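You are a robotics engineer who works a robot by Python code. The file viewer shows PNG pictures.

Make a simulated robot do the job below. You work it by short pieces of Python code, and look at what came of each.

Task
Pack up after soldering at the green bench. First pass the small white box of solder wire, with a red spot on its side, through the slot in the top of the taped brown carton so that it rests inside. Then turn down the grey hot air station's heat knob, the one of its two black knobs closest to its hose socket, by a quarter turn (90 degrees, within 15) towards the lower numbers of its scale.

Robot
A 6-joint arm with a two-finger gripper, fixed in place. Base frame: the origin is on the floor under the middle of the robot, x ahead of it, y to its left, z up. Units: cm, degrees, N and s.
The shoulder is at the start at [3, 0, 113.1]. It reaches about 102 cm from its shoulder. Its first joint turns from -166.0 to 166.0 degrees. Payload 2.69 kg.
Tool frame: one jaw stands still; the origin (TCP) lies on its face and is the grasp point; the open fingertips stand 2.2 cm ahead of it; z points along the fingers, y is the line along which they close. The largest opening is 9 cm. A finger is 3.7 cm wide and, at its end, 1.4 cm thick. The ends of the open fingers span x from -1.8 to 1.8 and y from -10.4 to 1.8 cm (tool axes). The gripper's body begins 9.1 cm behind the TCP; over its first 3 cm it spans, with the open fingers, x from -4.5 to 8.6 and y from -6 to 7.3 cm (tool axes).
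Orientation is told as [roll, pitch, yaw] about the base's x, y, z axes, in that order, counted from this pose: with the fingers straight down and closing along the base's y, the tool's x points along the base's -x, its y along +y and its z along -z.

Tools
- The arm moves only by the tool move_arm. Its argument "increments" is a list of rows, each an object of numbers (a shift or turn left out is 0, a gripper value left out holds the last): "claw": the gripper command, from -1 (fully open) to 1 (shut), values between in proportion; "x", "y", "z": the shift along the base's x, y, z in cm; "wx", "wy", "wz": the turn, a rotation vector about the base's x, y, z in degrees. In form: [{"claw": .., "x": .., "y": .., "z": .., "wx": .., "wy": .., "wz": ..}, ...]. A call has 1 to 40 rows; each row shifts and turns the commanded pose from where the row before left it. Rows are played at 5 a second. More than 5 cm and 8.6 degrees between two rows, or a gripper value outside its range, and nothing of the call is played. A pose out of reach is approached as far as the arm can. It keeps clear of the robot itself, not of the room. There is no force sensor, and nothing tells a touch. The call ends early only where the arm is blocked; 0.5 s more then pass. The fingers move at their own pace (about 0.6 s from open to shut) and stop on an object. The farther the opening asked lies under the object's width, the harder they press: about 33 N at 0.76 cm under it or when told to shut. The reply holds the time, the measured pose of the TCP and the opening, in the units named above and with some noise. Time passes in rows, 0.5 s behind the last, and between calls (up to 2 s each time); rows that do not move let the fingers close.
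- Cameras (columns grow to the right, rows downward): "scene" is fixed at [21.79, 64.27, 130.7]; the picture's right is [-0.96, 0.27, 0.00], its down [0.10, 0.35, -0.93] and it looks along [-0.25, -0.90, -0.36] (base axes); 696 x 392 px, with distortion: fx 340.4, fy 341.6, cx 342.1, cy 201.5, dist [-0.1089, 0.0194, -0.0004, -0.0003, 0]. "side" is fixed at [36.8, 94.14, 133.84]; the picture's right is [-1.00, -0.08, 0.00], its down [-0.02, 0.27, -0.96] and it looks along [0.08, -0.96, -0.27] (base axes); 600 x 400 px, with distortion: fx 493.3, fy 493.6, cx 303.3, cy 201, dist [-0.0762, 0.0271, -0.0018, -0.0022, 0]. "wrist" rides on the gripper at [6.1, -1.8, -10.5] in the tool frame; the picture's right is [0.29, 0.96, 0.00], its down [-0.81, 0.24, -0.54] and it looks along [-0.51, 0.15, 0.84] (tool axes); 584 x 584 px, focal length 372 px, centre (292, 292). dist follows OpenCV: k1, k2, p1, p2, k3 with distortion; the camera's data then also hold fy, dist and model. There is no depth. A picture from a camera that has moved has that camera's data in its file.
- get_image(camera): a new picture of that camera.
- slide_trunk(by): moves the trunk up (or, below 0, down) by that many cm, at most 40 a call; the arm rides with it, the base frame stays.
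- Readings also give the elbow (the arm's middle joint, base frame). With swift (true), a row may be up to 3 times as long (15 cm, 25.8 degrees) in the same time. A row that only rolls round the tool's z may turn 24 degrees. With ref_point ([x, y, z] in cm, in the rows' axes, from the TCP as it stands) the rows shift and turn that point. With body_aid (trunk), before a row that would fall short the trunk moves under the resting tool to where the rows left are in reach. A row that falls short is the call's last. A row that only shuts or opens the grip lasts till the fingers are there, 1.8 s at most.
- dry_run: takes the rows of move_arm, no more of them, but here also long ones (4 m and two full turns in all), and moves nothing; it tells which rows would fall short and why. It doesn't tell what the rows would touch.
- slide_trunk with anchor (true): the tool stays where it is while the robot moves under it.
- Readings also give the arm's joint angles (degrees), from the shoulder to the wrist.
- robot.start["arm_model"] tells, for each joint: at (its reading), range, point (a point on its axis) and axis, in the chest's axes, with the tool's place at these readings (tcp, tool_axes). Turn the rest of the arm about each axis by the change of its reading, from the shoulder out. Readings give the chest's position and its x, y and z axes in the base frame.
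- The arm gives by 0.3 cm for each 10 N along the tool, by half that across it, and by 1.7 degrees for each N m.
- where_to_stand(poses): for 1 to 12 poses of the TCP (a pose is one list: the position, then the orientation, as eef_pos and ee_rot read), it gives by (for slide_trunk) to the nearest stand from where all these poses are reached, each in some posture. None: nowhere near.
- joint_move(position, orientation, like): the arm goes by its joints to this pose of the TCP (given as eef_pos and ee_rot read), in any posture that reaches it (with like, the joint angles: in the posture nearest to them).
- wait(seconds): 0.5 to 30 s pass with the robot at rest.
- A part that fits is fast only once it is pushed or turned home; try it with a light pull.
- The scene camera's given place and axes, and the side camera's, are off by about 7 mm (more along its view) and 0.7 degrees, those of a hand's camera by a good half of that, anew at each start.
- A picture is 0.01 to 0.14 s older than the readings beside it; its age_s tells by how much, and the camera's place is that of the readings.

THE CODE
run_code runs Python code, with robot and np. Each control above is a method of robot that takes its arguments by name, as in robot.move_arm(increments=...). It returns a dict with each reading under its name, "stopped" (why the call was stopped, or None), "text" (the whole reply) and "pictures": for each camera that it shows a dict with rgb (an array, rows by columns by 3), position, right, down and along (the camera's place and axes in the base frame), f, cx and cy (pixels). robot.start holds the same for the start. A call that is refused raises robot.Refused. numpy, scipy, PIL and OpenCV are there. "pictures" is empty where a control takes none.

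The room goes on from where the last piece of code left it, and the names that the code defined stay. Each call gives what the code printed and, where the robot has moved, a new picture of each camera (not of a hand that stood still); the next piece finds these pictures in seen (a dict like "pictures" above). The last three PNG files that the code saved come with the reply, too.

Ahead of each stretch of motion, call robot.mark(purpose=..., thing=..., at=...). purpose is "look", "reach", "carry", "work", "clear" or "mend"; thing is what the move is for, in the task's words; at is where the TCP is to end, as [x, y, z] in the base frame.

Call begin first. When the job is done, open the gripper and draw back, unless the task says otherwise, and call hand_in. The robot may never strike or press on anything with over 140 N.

Request:
begin()

```text
The code runs in /workdir/runs/start0.
time_s: 0.0
eef_pos: [40.68, 11.23, 113.43]
ee_rot: [0.0, 0.2, -0.1]
finger_gap: 9.0
joint angles: [-16.5, 1.8, 0.0, 119.7, 0.0, 58.5, 16.5]
elbow: [7.93, 1.46, 153.62]
trunk travel left (down, up): [-20.0, 34.0]
chest position: [0.21, 0.14, 113.02]
chest axes: [[1.0, -0.0004, -0.0018], [0.0004, 1.0, -0.0004], [0.0018, 0.0004, 1.0]]
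at 0 s; pictures: scene, wrist, side
```

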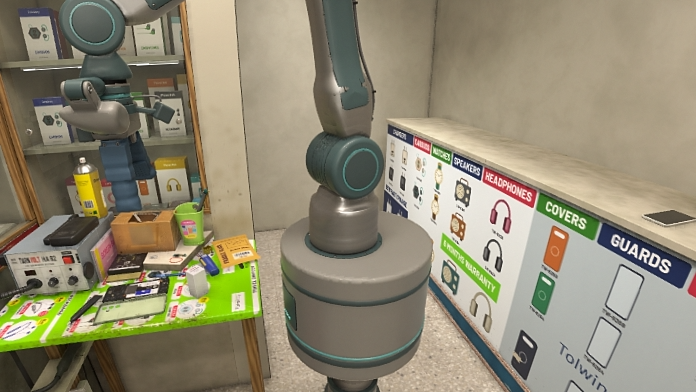

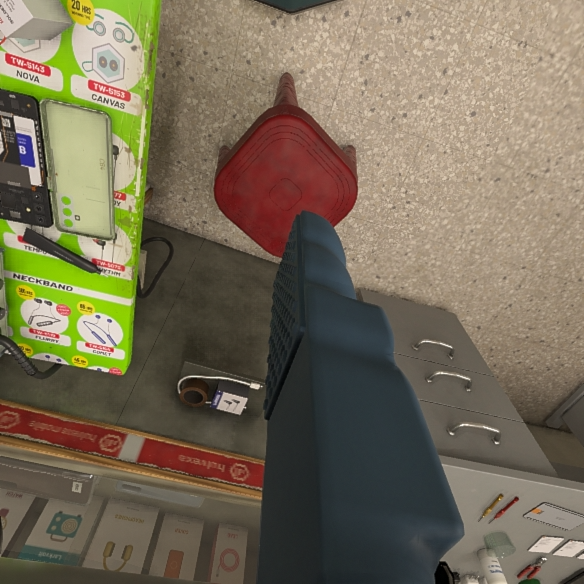

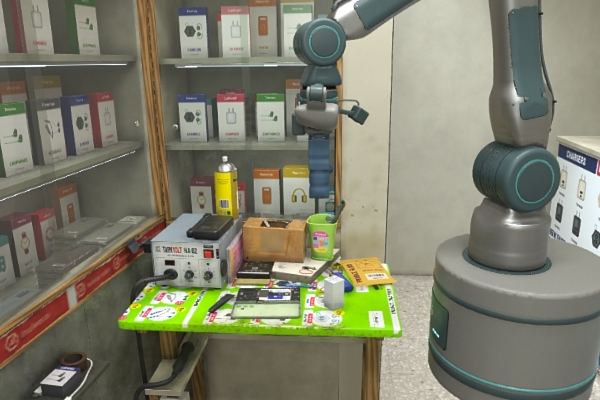

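```python
from PIL import Image
import cv2
print(robot.start.keys())
print(robot.start['arm_model'])
P=robot.start['pictures']
for k,v in P.items():
    print(k,{a:b for a,b in v.items() if a!='rgb'})
def crop(rgb,x0,y0,x1,y1,s,name):
    im=Image.fromarray(rgb).crop((x0,y0,x1,y1)).resize((int((x1-x0)*s),int((y1-y0)*s)),Image.LANCZOS); im.save(name)
crop(P['scene']['rgb'],0,170,280,350,4,'a.png')
crop(P['side']['rgb'],120,180,410,350,4,'b.png')
crop(P['wrist']['rgb'],0,0,200,200,4,'c.png')
```

```text
dict_keys(['stopped', 'text', 'time_s', 'eef_pos', 'ee_rot', 'finger_gap', 'joint angles', 'elbow', 'trunk travel left (down, up)', 'chest position', 'chest axes', 'pictures', 'arm_model'])
{'at': [-16.48, 1.77, 0.0, 119.74, -0.02, 58.46, 16.52], 'range': [[-164.0, 164.0], [-84.0, 118.0], [0.0, 0.0], [2.0, 147.0], [-164.0, 164.0], [-115.0, 115.0], [-172.0, 172.0]], 'point': [[2.83, -0.04, -17.24], [2.79, -0.05, 0.07], [3.13, 0.06, 12.24], [7.71, 1.42, 40.5], [19.49, 4.9, 37.63], [40.33, 11.06, 24.37], [40.35, 11.07, 17.37]], 'axis': [[0.0018, 0.0004, -1.0], [-0.2837, 0.9589, -0.0001], [0.0, 0.0, 0.0], [-0.2837, 0.9589, -0.0001], [0.8184, 0.2421, -0.5211], [-0.2839, 0.9588, -0.0005], [0.0025, 0.0002, -1.0]], 'slides': [False, False, False, False, False, False, False], 'tcp': [40.39, 11.07, 0.57], 'tool_axes': [[-1.0, 0.0004, -0.0025], [0.0004, 1.0, 0.0002], [0.0025, 0.0002, -1.0]]}
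scene {'position': array([ 21.79,  64.27, 130.7 ]), 'right': array([-0.9625,  0.2712,  0.    ]), 'down': array([ 0.0977,  0.3466, -0.9329]), 'along': array([-0.253 , -0.898 , -0.3601]), 'f': 340.4, 'cx': 342.1, 'cy': 201.5, 'fy': 341.6, 'dist': array([-0.1089,  0.0194, -0.0004, -0.0003,  0.    ]), 'model': 'radial', 'age_s': 0.046}
wrist {'position': array([ 34.66,   9.34, 124.09]), 'right': array([-2.876e-01,  9.577e-01, -7.000e-04]), 'down': array([0.8092, 0.2433, 0.5348]), 'along': array([ 0.5124,  0.1533, -0.8449]), 'f': 371.8, 'cx': 292.0, 'cy': 292.0, 'age_s': 0.035}
side {'position': array([ 36.8 ,  94.14, 133.84]), 'right': array([-0.9967, -0.0818,  0.    ]), 'down': array([-0.0224,  0.2724, -0.9619]), 'along': array([ 0.0787, -0.9587, -0.2734]), 'f': 493.3, 'cx': 303.3, 'cy': 201.0, 'fy': 493.6, 'dist': array([-0.0762,  0.0271, -0.0018, -0.0022,  0.    ]), 'model': 'radial', 'age_s': 0.071}
at 0 s; pictures: a.png, b.png, c.png
```

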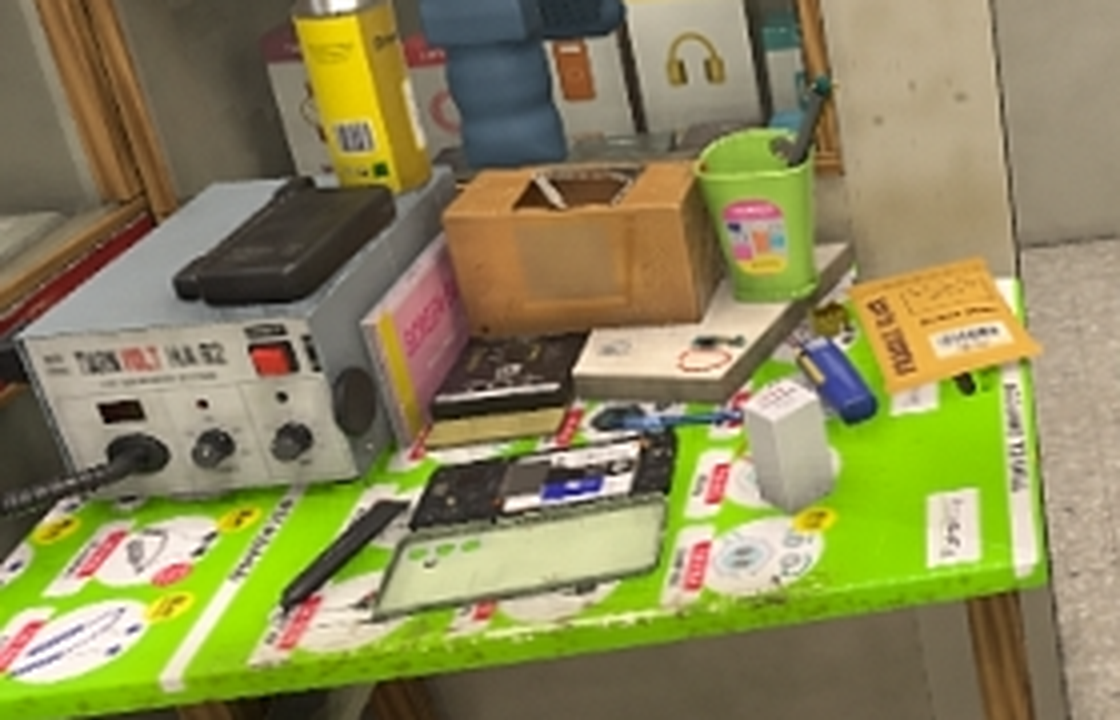

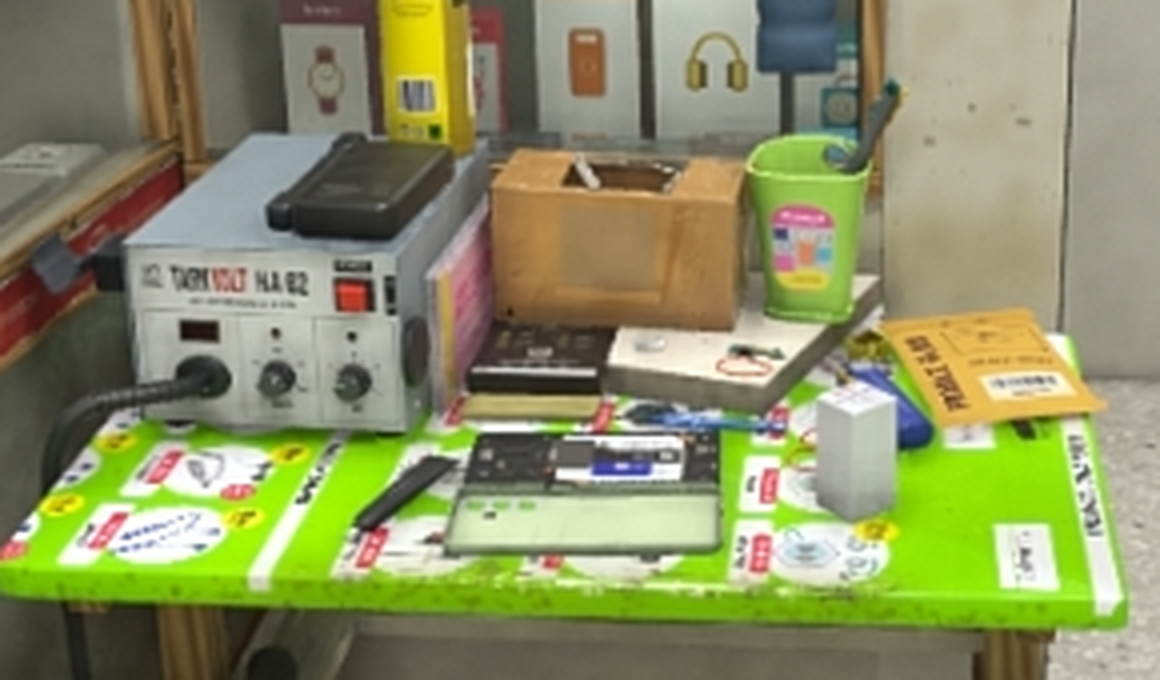

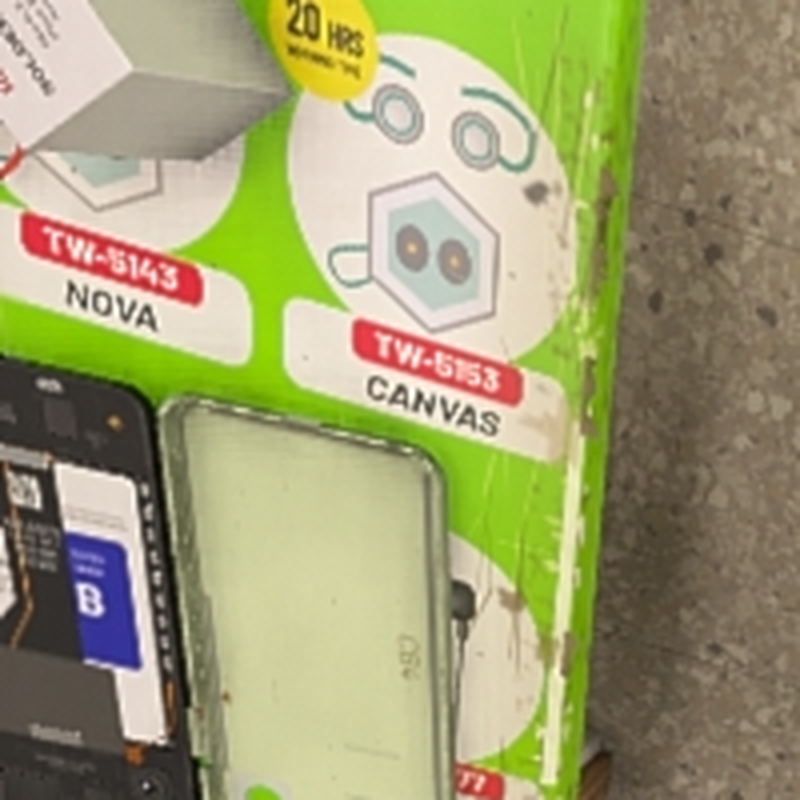

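```python
from scipy.spatial.transform import Rotation as Rot
from scipy.optimize import least_squares
np.set_printoptions(precision=2,suppress=True)
def KD(c):
    K=np.array([[c['f'],0,c['cx']],[0,c.get('fy',c['f']),c['cy']],[0,0,1.]])
    return K,np.array(c.get('dist',np.zeros(5)),float)
def RM(c): return np.array([c['right'],c['down'],c['along']],float)
def ray(c,uv):
    K,D=KD(c)
    p=cv2.undistortPointsIter(np.array([[uv]],float),K,D,None,None,(3,50,1e-9))[0,0]
    d=RM(c).T@np.array([p[0],p[1],1]); return np.array(c['position'],float),d/np.linalg.norm(d)
def proj(c,X):
    K,D=KD(c); X=np.atleast_2d(np.array(X,float))
    q=(X-c['position'])@RM(c).T
    return cv2.projectPoints(q.reshape(-1,1,3),np.zeros(3),np.zeros(3),K,D)[0].reshape(-1,2)
def tri(*obs):
    A=np.zeros((3,3));b=np.zeros(3)
    for c,uv in obs:
        o,d=ray(c,uv);M=np.eye(3)-np.outer(d,d);A+=M;b+=M@o
    X=np.linalg.solve(A,b)
    return X,[ (proj(c,X)[0]-uv).round(1).tolist() for c,uv in obs]
def onz(c,uv,z):
    o,d=ray(c,uv);return o+d*(z-o[2])/d[2]
def ony(c,uv,y):
    o,d=ray(c,uv);return o+d*(y-o[1])/d[1]
def gridcrop(rgb,x0,y0,x1,y1,s,name,step=10,pts=None):
    from PIL import ImageDraw
    im=Image.fromarray(rgb).crop((x0,y0,x1,y1)).resize((int((x1-x0)*s),int((y1-y0)*s)),Image.BICUBIC)
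    d=ImageDraw.Draw(im)
    for x in range((x0//step+1)*step,x1,step):
        X=(x-x0+.5)*s; d.line([(X,0),(X,8)],fill=(255,0,0)); d.text((X+2,8),str(x),fill=(255,0,0))
    for y in range((y0//step+1)*step,y1,step):
        Y=(y-y0+.5)*s; d.line([(0,Y),(8,Y)],fill=(255,0,0)); d.text((10,Y-4),str(y),fill=(255,0,0))
    if pts is not None:
        for u,v in pts:
            X=(u-x0+.5)*s;Y=(v-y0+.5)*s; d.ellipse([X-2,Y-2,X+2,Y+2],outline=(255,0,255))
    im.save(name)
S0,W0,D0=P['scene'],P['wrist'],P['side']
sa=lambda x,y:(x/4-.5,170+y/4-.5)
sb=lambda x,y:(120+x/4-.5,180+y/4-.5)
sc=lambda x,y:(x/4-.5,y/4-.5)
print('20hrs',tri((S0,sa(815,521)),(D0,sb(876,531)),(W0,sc(323,40))))
print('box bottom near',tri((S0,sa(788,513)),(D0,sb(853,521)),(W0,sc(297,93))))
print('box top near',tri((S0,sa(773,425)),(D0,sb(851,415)),(W0,sc(133,70))))
print('phone cover corner',tri((S0,sa(657,567)),(D0,sb(718,548)),(W0,sc(440,450))))
print('knob heat',tri((S0,sa(211,449)),(D0,sb(275,378))))
print('knob air',tri((S0,sa(291,442)),(D0,sb(352,383))))
print('carton FL top',tri((S0,sa(443,214)),(D0,sb(492,189))))
print('carton FR top',tri((S0,sa(682,204)),(D0,sb(737,198))))
print('carton FR bot',tri((S0,sa(697,322)),(D0,sb(732,330))))
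print('carton BL top',tri((S0,sa(480,172)),(D0,sb(517,150))))
print('slot FL',tri((S0,sa(513,208)),(D0,sb(562,187))))
print('slot FR',tri((S0,sa(612,203)),(D0,sb(668,193))))
print('slot BR',tri((S0,sa(647,166)),(D0,sb(690,160))))
gridcrop(S0['rgb'],100,195,220,305,9,'a.png')
gridcrop(D0['rgb'],235,205,355,315,9,'b.png')
gridcrop(D0['rgb'],145,235,235,295,12,'c.png')
```

```text
20hrs (array([ 37.04, -12.91,  76.07]), [[0.3, 2.0], [0.0, -1.8], [-1.0, -0.0]])
box bottom near (array([ 38.49, -13.28,  76.6 ]), [[1.1, 2.2], [-0.2, -2.3], [-0.7, 1.6]])
box top near (array([ 38.57, -13.64,  83.23]), [[0.1, 1.7], [0.6, -1.4], [-1.0, 1.4]])
phone cover corner (array([46.15, -9.56, 76.47]), [[0.3, 2.7], [0.7, -2.2], [-1.3, 1.4]])
knob heat (array([ 78.02, -25.38,  79.23]), [[1.3, 2.4], [-0.8, -2.6]])
knob air (array([ 72.66, -25.2 ,  79.17]), [[1.3, 2.4], [-0.8, -2.6]])
carton FL top (array([ 66.55, -43.77,  87.05]), [[1.1, 2.9], [-0.6, -3.1]])
carton FR top (array([ 47.97, -41.63,  87.18]), [[0.8, 1.6], [-0.5, -1.7]])
carton FR bot (array([ 48.29, -40.37,  77.35]), [[1.0, 1.6], [-0.8, -1.9]])
carton BL top (array([ 66.14, -51.86,  87.41]), [[0.9, 2.3], [-0.5, -2.5]])
slot FL (array([ 61.22, -43.7 ,  87.2 ]), [[1.0, 2.3], [-0.6, -2.5]])
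slot FR (array([ 53.02, -41.28,  87.76]), [[1.0, 2.2], [-0.7, -2.5]])
slot BR (array([ 52.32, -50.31,  87.27]), [[0.8, 1.8], [-0.5, -2.0]])
at 0 s; pictures: a.png, b.png, c.png
```

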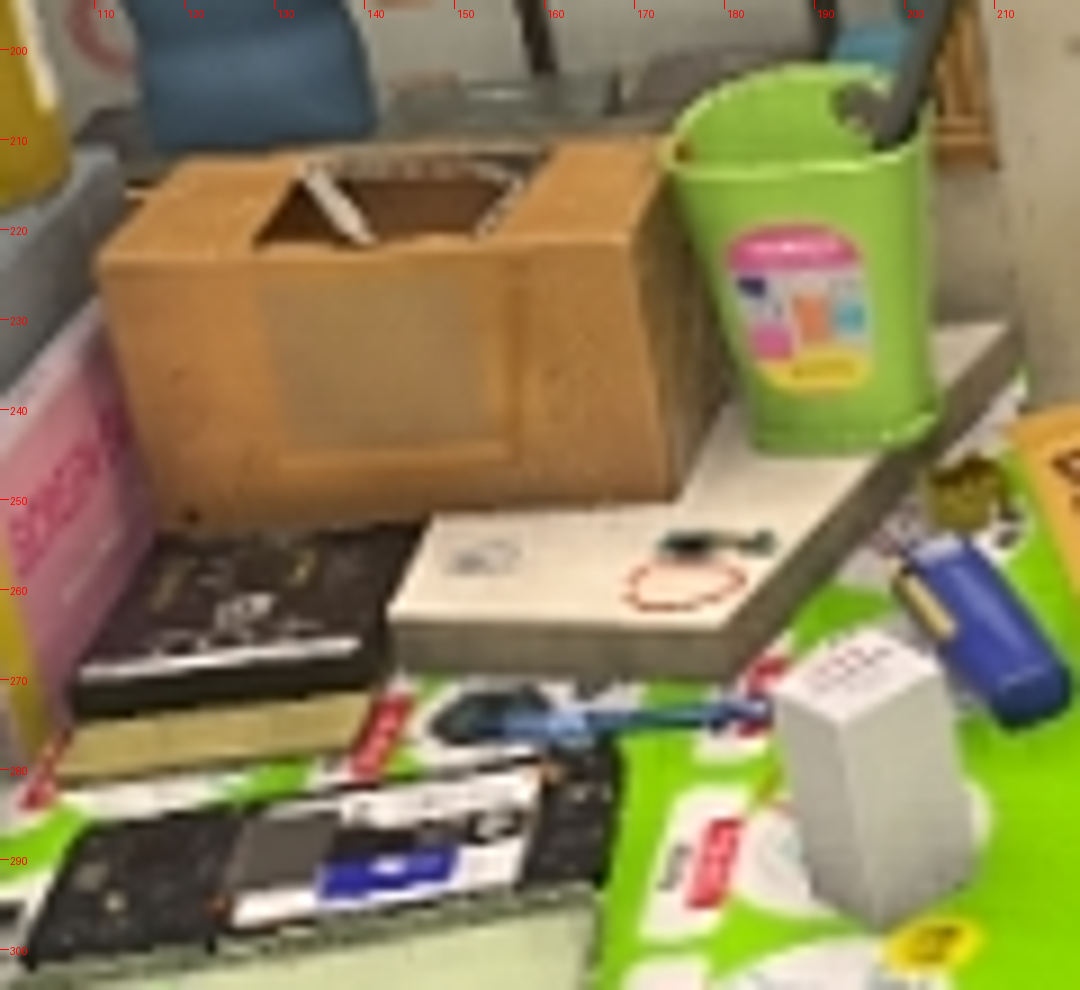

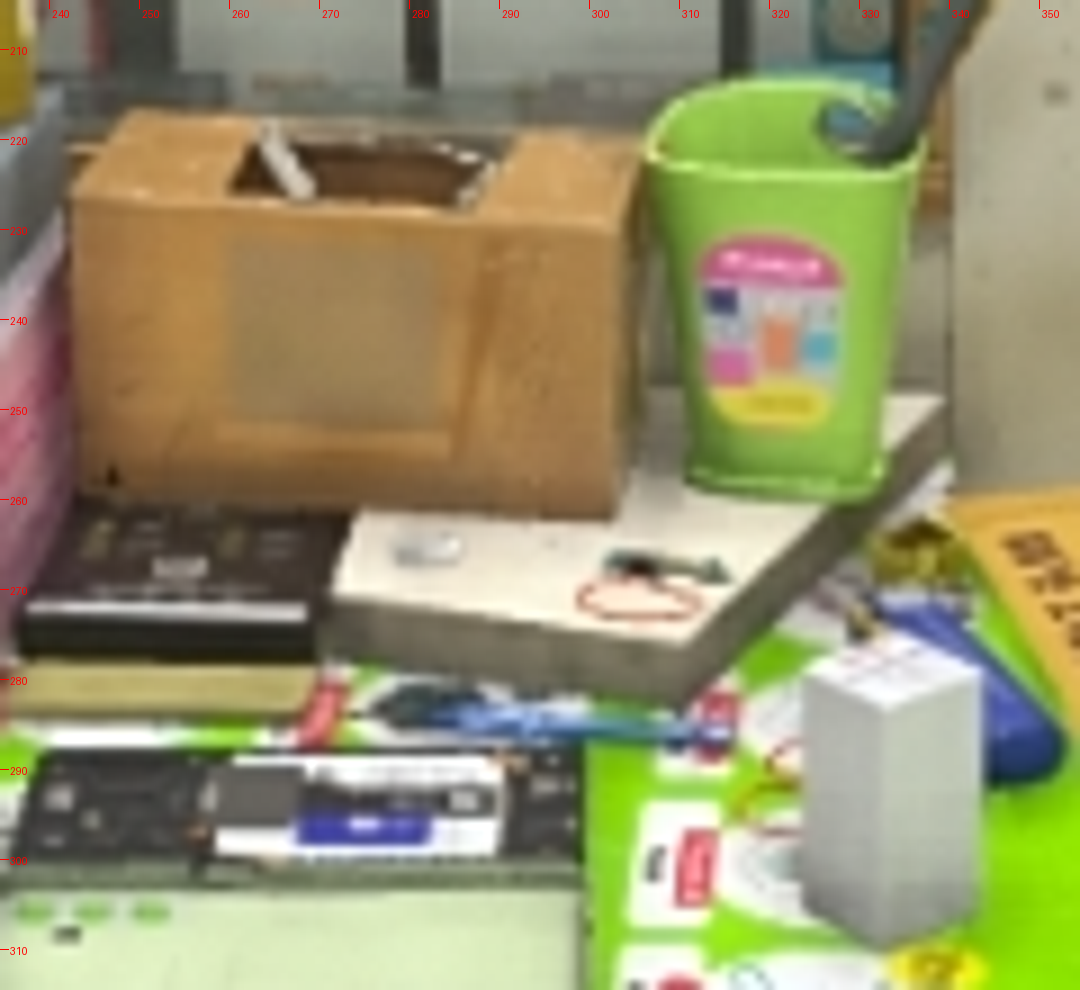

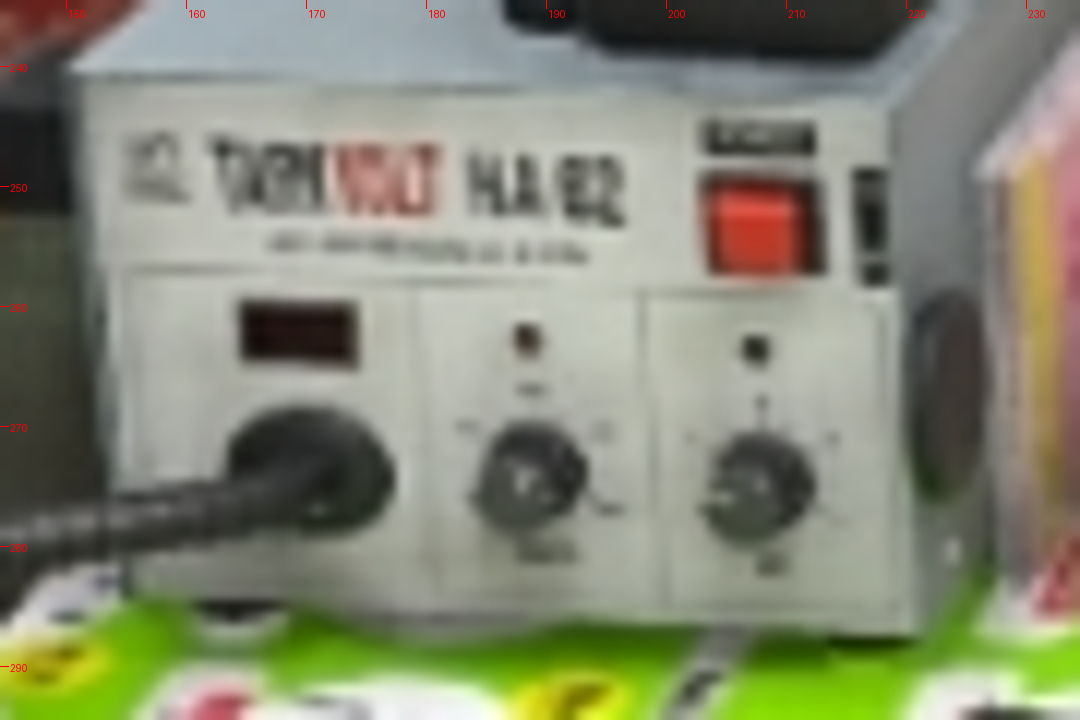

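```python
ga=lambda x,y:(100+x/9-.5,195+y/9-.5)
gb=lambda x,y:(235+x/9-.5,205+y/9-.5)
cams={'S':S0,'D':D0,'W0':W0}
obs={
 '20':{'S':sa(815,521),'D':sb(876,531),'W0':sc(323,40)},
 'bbn':{'S':ga(880,932),'D':gb(885,950),'W0':sc(297,93)},
 'btn':{'S':ga(838,722),'D':gb(880,703),'W0':sc(133,70)},
 'btl':{'S':ga(775,690),'D':gb(805,677),'W0':sc(25,150)},
 'bbl':{'S':ga(808,882),'D':gb(803,905),'W0':sc(203,160)},
 'btr':{'S':ga(935,665),'D':gb(982,672)},
 'btf':{'S':ga(870,632),'D':gb(905,640)},
 'cov':{'S':sa(657,567),'D':sb(718,548),'W0':sc(440,450)},
 'l5153':{'S':sa(697,566),'D':sb(748,548),'W0':sc(438,365)},
 'l5143':{'S':ga(715,862),'D':gb(697,868),'W0':sc(113,262)},
 'B':{'S':ga(385,872),'D':gb(365,828),'W0':sc(92,602)},
 'kh':{'S':sa(211,449),'D':sb(275,378)},
 'ka':{'S':sa(291,442),'D':sb(352,383)},
 'cFL':{'S':ga(100,260),'D':gb(73,193)},
 'cFR':{'S':ga(628,240),'D':gb(615,220)},
 'cFRb':{'S':ga(677,500),'D':gb(613,520)},
 'cBL':{'S':ga(185,163),'D':gb(132,112)},
 'sFL':{'S':ga(253,245),'D':gb(228,192)},
 'sFR':{'S':ga(478,238),'D':gb(462,208)},
 'sBL':{'S':ga(305,158),'D':gb(258,122)},
 'sBR':{'S':ga(550,155),'D':gb(515,140)},
 'pw':{'S':sa(270,360),'D':sb(351,294)},
 'bk':{'S':ga(722,627),'D':gb(690,640)},
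}
def adj(c,p):
    c2=dict(c); R=Rot.from_rotvec(np.radians(p[3:])).as_matrix()
    c2['position']=np.array(c['position'])+p[:3]
    for k in('right','down','along'): c2[k]=R@np.array(c[k],float)
    return c2
def adjw(c,p):
    # error fixed in the camera's own axes
    M=RM(c); return adj(c,np.r_[M.T@p[:3],M.T@p[3:]])
def BA(cams,obs,extra=None,sig=0.6):
    names=list(obs); wk=[k for k in cams if k[0]=='W']
    X0=np.array([tri(*[(cams[k],uv) for k,uv in obs[n].items()])[0] for n in names])
    def build(x):
        C={'S':adj(cams['S'],x[:6]),'D':adj(cams['D'],x[6:12])}
        for i,k in enumerate(wk): C[k]=adj(adjw(cams[k],x[12:18]),x[18+6*i:24+6*i])
        return C,dict(zip(names,x[18+6*len(wk):].reshape(-1,3)))
    def res(x):
        C,X=build(x); r=[]
        for n in names:
            for k,uv in obs[n].items(): r+=list((proj(C[k],X[n])[0]-uv)/(sig if k[0]!='W' else 1.0))
        r+=list(x[:12]/np.array([.5,.5,.5,.45,.45,.45]*2))+list(x[12:18]/np.array([.25,.25,.3,.25,.25,.25]))
        r+=list(x[18:18+6*len(wk)]/np.array([.05,.05,.05,.1,.1,.1]*len(wk)))
        if extra: r+=list(extra(C,X))
        return np.array(r)
    s=least_squares(res,np.r_[np.zeros(18+6*len(wk)),X0.ravel()],loss='soft_l1')
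    C,X=build(s.x); return C,X,s.x[:18]
C,X,pe=BA(cams,obs)
print(pe)
for n in X: print(n,X[n],[(proj(C[k],X[n])[0]-uv).round(1).tolist() for k,uv in obs[n].items()])
for n in['btl','btn','btr','btf']:
    print(n,[onz(C[k],uv,X['btn'][2]) for k,uv in obs[n].items()])
```

```text
[ 0.1   0.02 -0.13  0.22  0.4   0.13 -0.18  0.01  0.05 -0.2  -0.21 -0.08
 -0.01  0.02 -0.01 -0.02 -0.03  0.05]
20 [ 36.99 -12.78  76.14] [[-0.2, -0.2], [-0.3, 0.2], [0.2, -0.4]]
bbn [ 38.36 -13.29  76.47] [[0.3, -0.0], [-0.2, -0.1], [0.1, 0.0]]
btn [ 38.44 -13.37  83.59] [[-0.0, -0.3], [0.4, 0.3], [-0.1, 0.3]]
btl [ 40.67 -16.06  83.14] [[-0.5, 0.1], [-0.2, -0.0], [0.1, -0.6]]
bbl [ 40.59 -15.63  76.65] [[0.3, 0.8], [0.0, -0.5], [-0.1, 0.3]]
btr [ 35.88 -14.96  83.96] [[0.1, 0.1], [-0.1, -0.1]]
btf [ 38.   -17.83  83.57] [[0.2, 0.3], [-0.1, -0.3]]
cov [46.03 -9.44 76.52] [[-0.0, 0.2], [0.6, -0.0], [-0.2, 0.5]]
l5153 [43.84 -9.66 76.27] [[-0.4, -0.5], [2.5, 0.8], [-0.1, 0.4]]
l5143 [ 43.76 -18.34  76.16] [[0.0, 0.1], [-0.3, -0.1], [0.1, -0.3]]
B [ 53.34 -19.44  76.5 ] [[0.3, -0.0], [-0.5, -0.1], [0.2, -0.2]]
kh [ 76.84 -23.08  80.27] [[0.0, 0.0], [-0.0, -0.0]]
ka [ 71.57 -22.84  80.25] [[0.1, 0.2], [-0.1, -0.2]]
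cFL [ 65.43 -40.63  88.16] [[0.1, 0.1], [-0.0, -0.1]]
cFR [ 47.5  -37.69  88.49] [[-0.2, -0.5], [0.1, 0.5]]
cFRb [ 47.64 -37.96  78.31] [[-0.1, -0.1], [0.1, 0.1]]
cBL [ 64.95 -48.47  88.45] [[0.0, 0.1], [-0.0, -0.1]]
sFL [ 60.25 -40.16  88.43] [[-0.0, -0.0], [0.0, 0.0]]
sFR [ 52.46 -38.45  88.63] [[-0.0, -0.1], [0.0, 0.1]]
sBL [ 60.46 -47.49  88.54] [[0.1, 0.2], [-0.1, -0.2]]
sBR [ 51.49 -45.36  88.71] [[-0.0, -0.0], [0.0, 0.0]]
pw [ 71.34 -23.19  86.35] [[-0.0, -0.1], [0.0, 0.1]]
bk [ 44.5  -27.74  78.82] [[-0.1, -0.1], [0.0, 0.1]]
btl [array([ 40.37, -15.31,  83.59]), array([ 40.59, -15.03,  83.59]), array([ 40.65, -15.79,  83.59])]
btn [array([ 38.41, -13.2 ,  83.59]), array([ 38.55, -13.53,  83.59]), array([ 38.41, -13.36,  83.59])]
btr [array([ 36.02, -15.65,  83.59]), array([ 35.86, -15.67,  83.59])]
btf [array([ 38.06, -17.94,  83.59]), array([ 37.96, -17.61,  83.59])]
at 0 s; pictures: none, as the robot has not moved
```

```python
gridcrop(S0['rgb'],50,60,190,220,7,'a.png')
gridcrop(D0['rgb'],280,70,380,210,7,'b.png')
gridcrop(W0['rgb'],0,0,584,584,2,'c.png',step=50)
R0=np.diag([-1.,1,-1])
def Rtool(rpy): return Rot.from_euler('xyz',rpy,degrees=True).as_matrix()@R0
def rpy_of(R): return Rot.from_matrix(R@R0.T).as_euler('xyz',degrees=True)
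p=np.array(robot.start['eef_pos']);R=Rtool(robot.start['ee_rot'])
for t in [(0,0,0),(0,0,2.2),(1.8,0,2.2),(-1.8,0,2.2),(0,-9,2.2),(0,-9,0),(0,-9,-2),(0,0,-9.1)]:
    Xw=p+R@np.array(t); print(t,proj(C['S'],Xw),proj(C['D'],Xw),proj(C['W0'],Xw))
```

```text
(0, 0, 0) [[126.32 195.33]] [[318.82 185.53]] [[295.16 280.01]]
(0, 0, 2.2) [[129.44 208.87]] [[318.8  197.79]] [[294.85 250.68]]
(1.8, 0, 2.2) [[141.6  207.76]] [[329.12 197.95]] [[309.53 207.25]]
(-1.8, 0, 2.2) [[117.24 210.  ]] [[308.51 197.64]] [[281.96 288.79]]
(0, -9, 2.2) [[144.38 189.96]] [[321.24 185.46]] [[ 46.06 182.82]]
(0, -9, 0) [[141.94 178.02]] [[321.27 174.25]] [[  4.51 204.41]]
(0, -9, -2) [[139.71 166.91]] [[321.29 163.94]] [[-47.61 231.49]]
(0, 0, -9.1) [[113.28 134.97]] [[318.88 133.  ]] [[299.11 645.99]]
at 0 s; pictures: a.png, b.png, c.png
```

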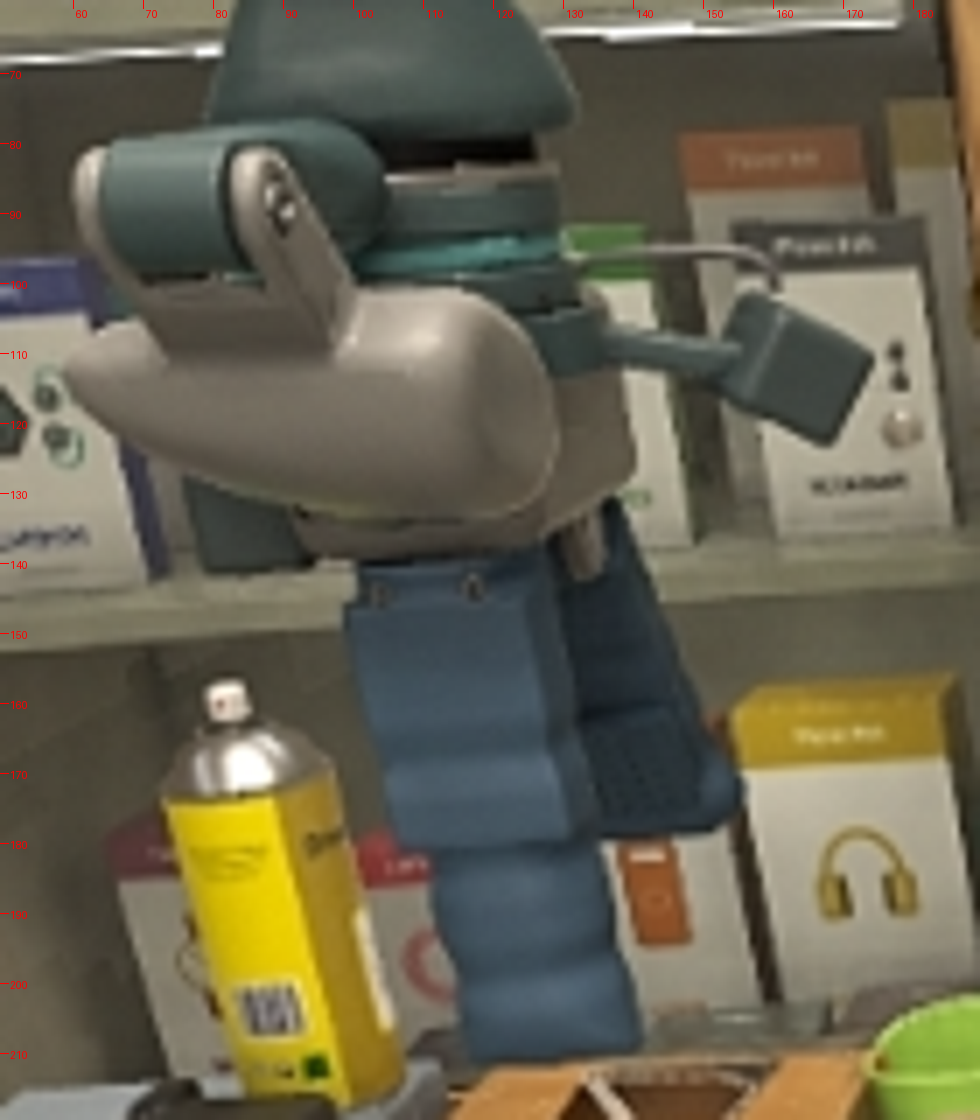

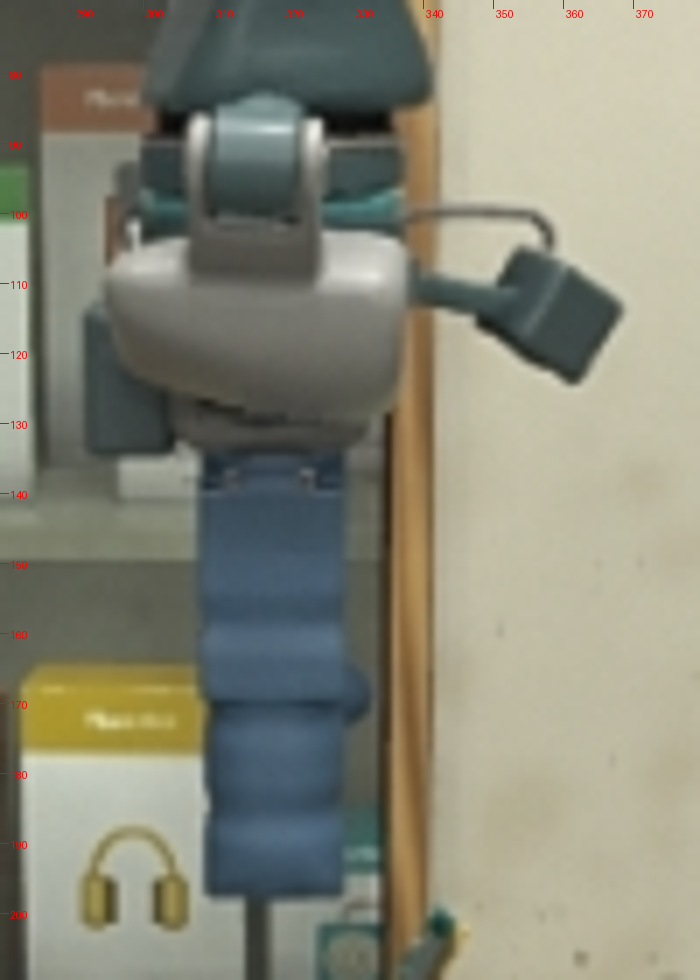

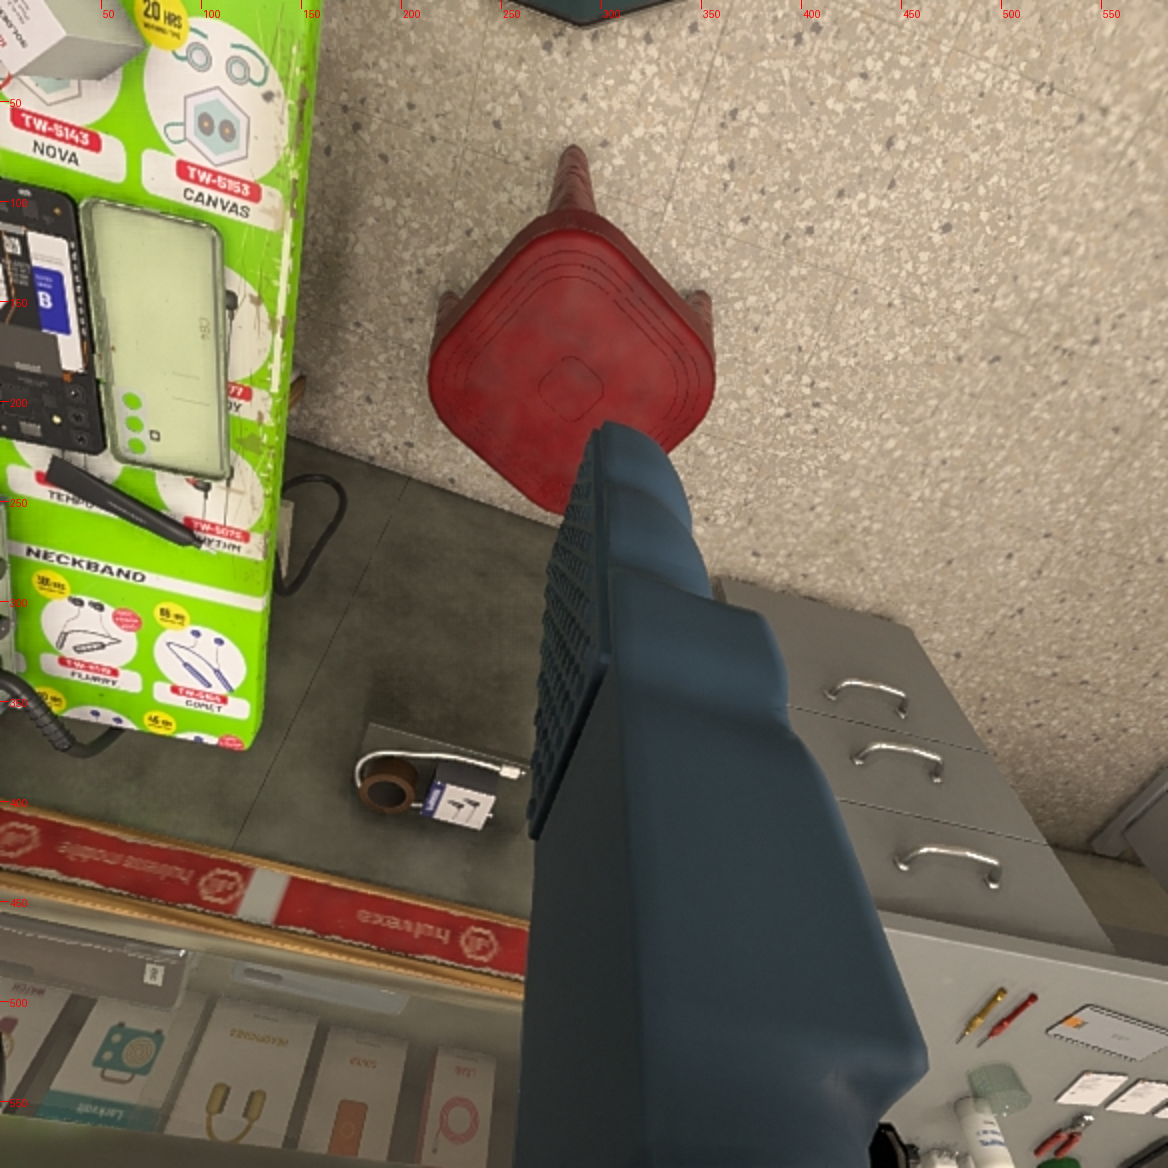

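```python
def totool(c,uv,p,R,x=1.8):
    o,d=ray(c,uv); o=R.T@(o-p); d=R.T@d
    return o+d*(x-o[0])/d[0]
for uv in [(598,428),(608,421),(650,438),(672,465),(692,525),(712,598),(760,612),(788,700),(825,775),(925,1050),(605,655),(610,570)]:
    print(uv,totool(C['W0'],(uv[0]/2,uv[1]/2),p,R))
print(totool(C['W0'],(535/2,835/2),p,R,-1.8))
print('moving tip',tri((C['S'],(50+742/7,60+800/7)),(C['D'],(280+368/7,70+690/7))))
# knob poses
def Rknob(pitch,roll,yaw=0):
    # fingers toward -y, pitched down by pitch, camera up at roll 0
    Rb=np.array([[0,1,0],[0,0,-1],[1,0,0]],float)  # columns: x=+z, y=+x, z=-y
    Rb=np.array([[0,0,1],[1,0,0],[0,-1,0]],float).T
    if np.linalg.det(Rb)<0: Rb[:,1]*=-1
    return Rot.from_euler('z',yaw,degrees=True).as_matrix()@Rot.from_euler('x',pitch,degrees=True).as_matrix()@Rb@Rot.from_euler('z',roll,degrees=True).as_matrix()
print(Rknob(0,0),Rknob(20,0))
print(robot.where_to_stand(poses=[[39.5,-14.5,83,0,0,-48],[58,-43,88,0,0,-99],[58,-43,100,0,0,-99]])['text'])
for pit in (0,15,30):
  for rl in (-90,-45,0,45,90):
    print(pit,rl,robot.where_to_stand(poses=[[77,-22,80.3]+list(rpy_of(Rknob(pit,rl)))])['text'])
```

```text
(598, 428) [ 1.8  -0.41  1.22]
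(608, 421) [ 1.8  -0.22  1.7 ]
(650, 438) [1.8  0.53 1.46]
(672, 465) [1.8  0.83 0.51]
(692, 525) [ 1.8   0.92 -1.5 ]
(712, 598) [ 1.8   0.94 -3.33]
(760, 612) [ 1.8   1.55 -3.36]
(788, 700) [ 1.8   1.51 -4.94]
(825, 775) [ 1.8   1.64 -5.92]
(925, 1050) [ 1.8   1.64 -8.25]
(605, 655) [ 1.8  -0.43 -4.92]
(610, 570) [ 1.8  -0.33 -3.29]
[-1.8  -0.23 -4.24]
moving tip (array([ 38.46,   1.51, 114.06]), [[-0.7, -1.9], [0.4, 1.8]])
[[ 0. -1.  0.]
 [ 0.  0. -1.]
 [ 1.  0.  0.]] [[ 0.   -1.    0.  ]
 [-0.34  0.   -0.94]
 [ 0.94  0.   -0.34]]
by: 0.0
0 -90 by: None
0 -45 by: None
solution.py:74: UserWarning: Gimbal lock detected. Setting third angle to zero since it is not possible to uniquely determine all angles.
0 0 by: None
0 45 by: None
0 90 by: None
15 -90 by: -20.0
15 -45 by: -20.0
15 0 by: -20.0
15 45 by: -20.0
15 90 by: -20.0
30 -90 by: -20.0
30 -45 by: -20.0
30 0 by: -20.0
30 45 by: -20.0
30 90 by: -20.0
at 0 s; pictures: scene, wrist, side
```

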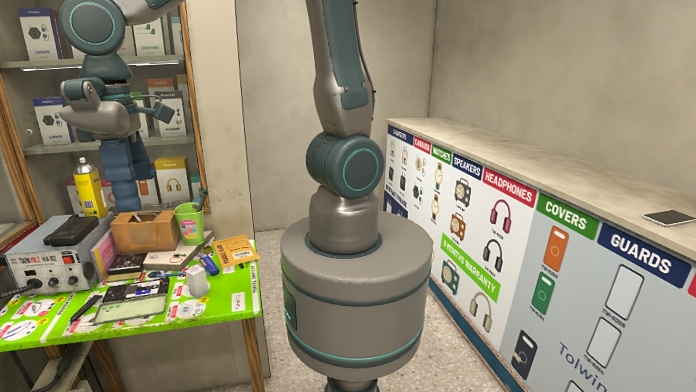

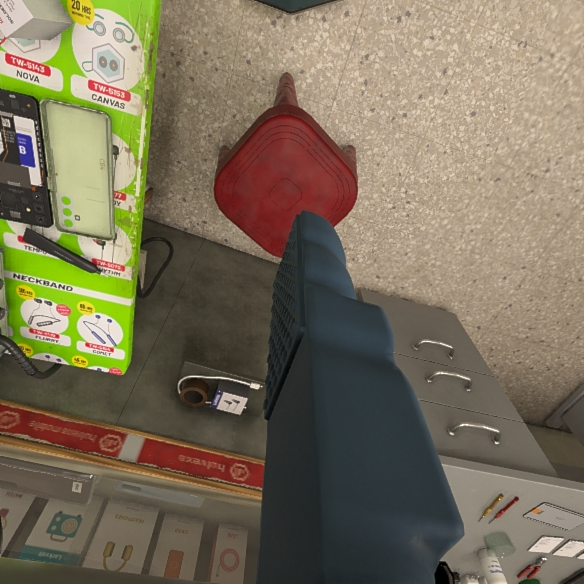

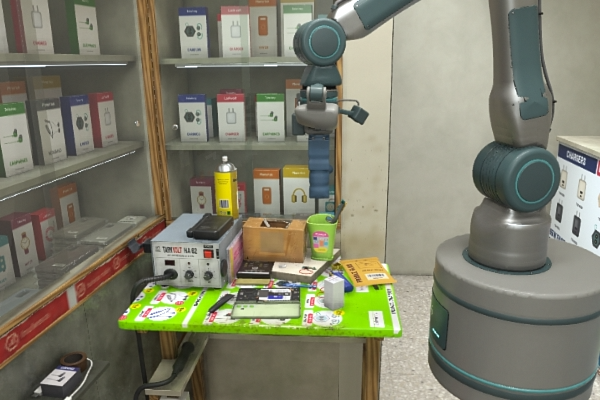

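```python
import warnings; warnings.filterwarnings('ignore')
from scipy.spatial.transform import Slerp
st=robot.start
def pose(s=None):
    s=s or st; return np.array(s['eef_pos'],float),Rtool(s['ee_rot'])
def rows_from(poses,p0,Rr0,claws=None):
    rows=[];pp,RR=p0,Rr0
    for i,(q,Q) in enumerate(poses):
        d=q-pp;w=np.degrees(Rot.from_matrix(Q@RR.T).as_rotvec())
        r=dict(x=float(d[0]),y=float(d[1]),z=float(d[2]),wx=float(w[0]),wy=float(w[1]),wz=float(w[2]))
        if claws is not None and claws[i] is not None: r['claw']=float(claws[i])
        rows.append(r);pp,RR=q,Q
    return rows
def ease(n):
    t=(np.arange(n)+.5)/n; v=np.minimum(1,np.minimum(t,1-t)*3.5+0.15); return np.cumsum(v)/v.sum()
def line(p1,R1,n,claw=None,frm=None):
    p0,Ra=frm or pose(); s=ease(n); sl=Slerp([0,1],Rot.from_matrix([Ra,R1]))
    ps=[(p0+(np.array(p1,float)-p0)*u,sl(min(u,1)).as_matrix()) for u in s]
    return rows_from(ps,p0,Ra,[claw]*n)
def show(s):
    print({k:s[k] for k in('stopped','time_s','eef_pos','ee_rot','finger_gap','joint angles','elbow','trunk travel left (down, up)') if k in s})
def go(rows,**kw):
    global st
    st=robot.move_arm(increments=rows,**kw); show(st); return st
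rows=line([39.9,-14.2,113.4],Rtool([0,0,-48]),9)
print(robot.dry_run(increments=rows)['text'])
robot.mark(purpose='reach',thing='small white box of solder wire',at=[39.6,-14.4,83.2])
go(rows)
```

```text
every row is in reach
{'stopped': None, 'time_s': 3.0, 'eef_pos': [39.91, -14.32, 113.5], 'ee_rot': [0.0, -0.1, -48.0], 'finger_gap': 9.0, 'joint angles': [21.3, 1.8, 0.0, 119.5, 0.0, 58.4, 26.6], 'elbow': [7.66, -1.89, 153.55], 'trunk travel left (down, up)': [-20.0, 34.0]}
at 3 s; pictures: scene, wrist, side
```

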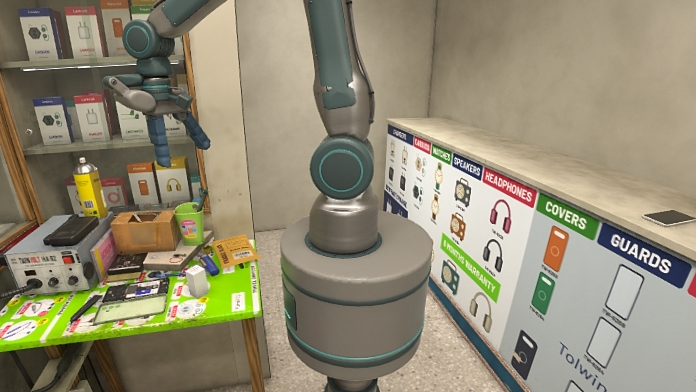

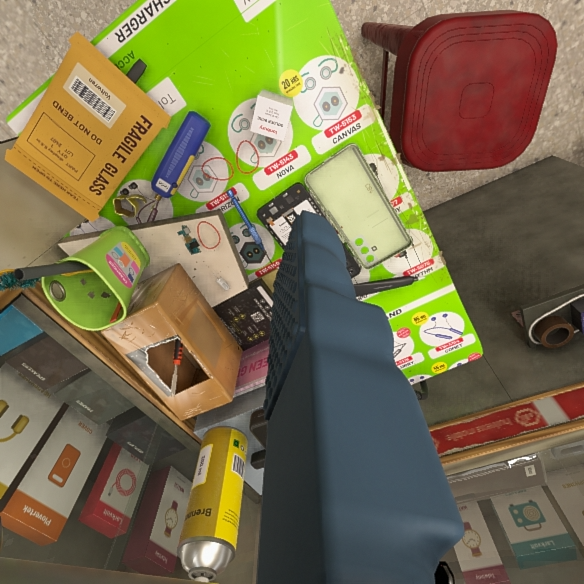

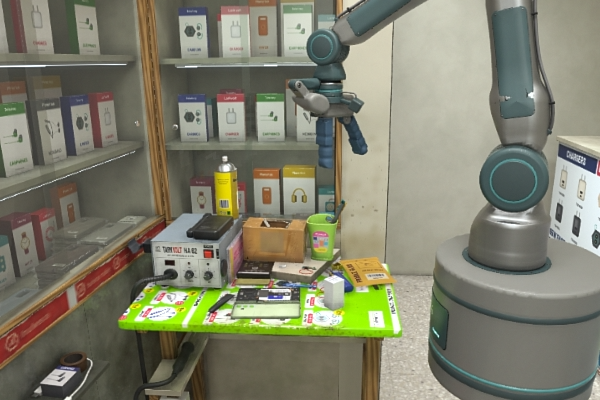

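```python
W1=seen['wrist'];S1=seen['scene'];D1=seen['side'];st1=st
gridcrop(W1['rgb'],95,255,255,425,7,'a.png')
gridcrop(W1['rgb'],220,60,340,190,8,'b.png')
gridcrop(D1['rgb'],275,20,385,180,7,'c.png')
```

```text
at 3 s; pictures: a.png, b.png, c.png
```

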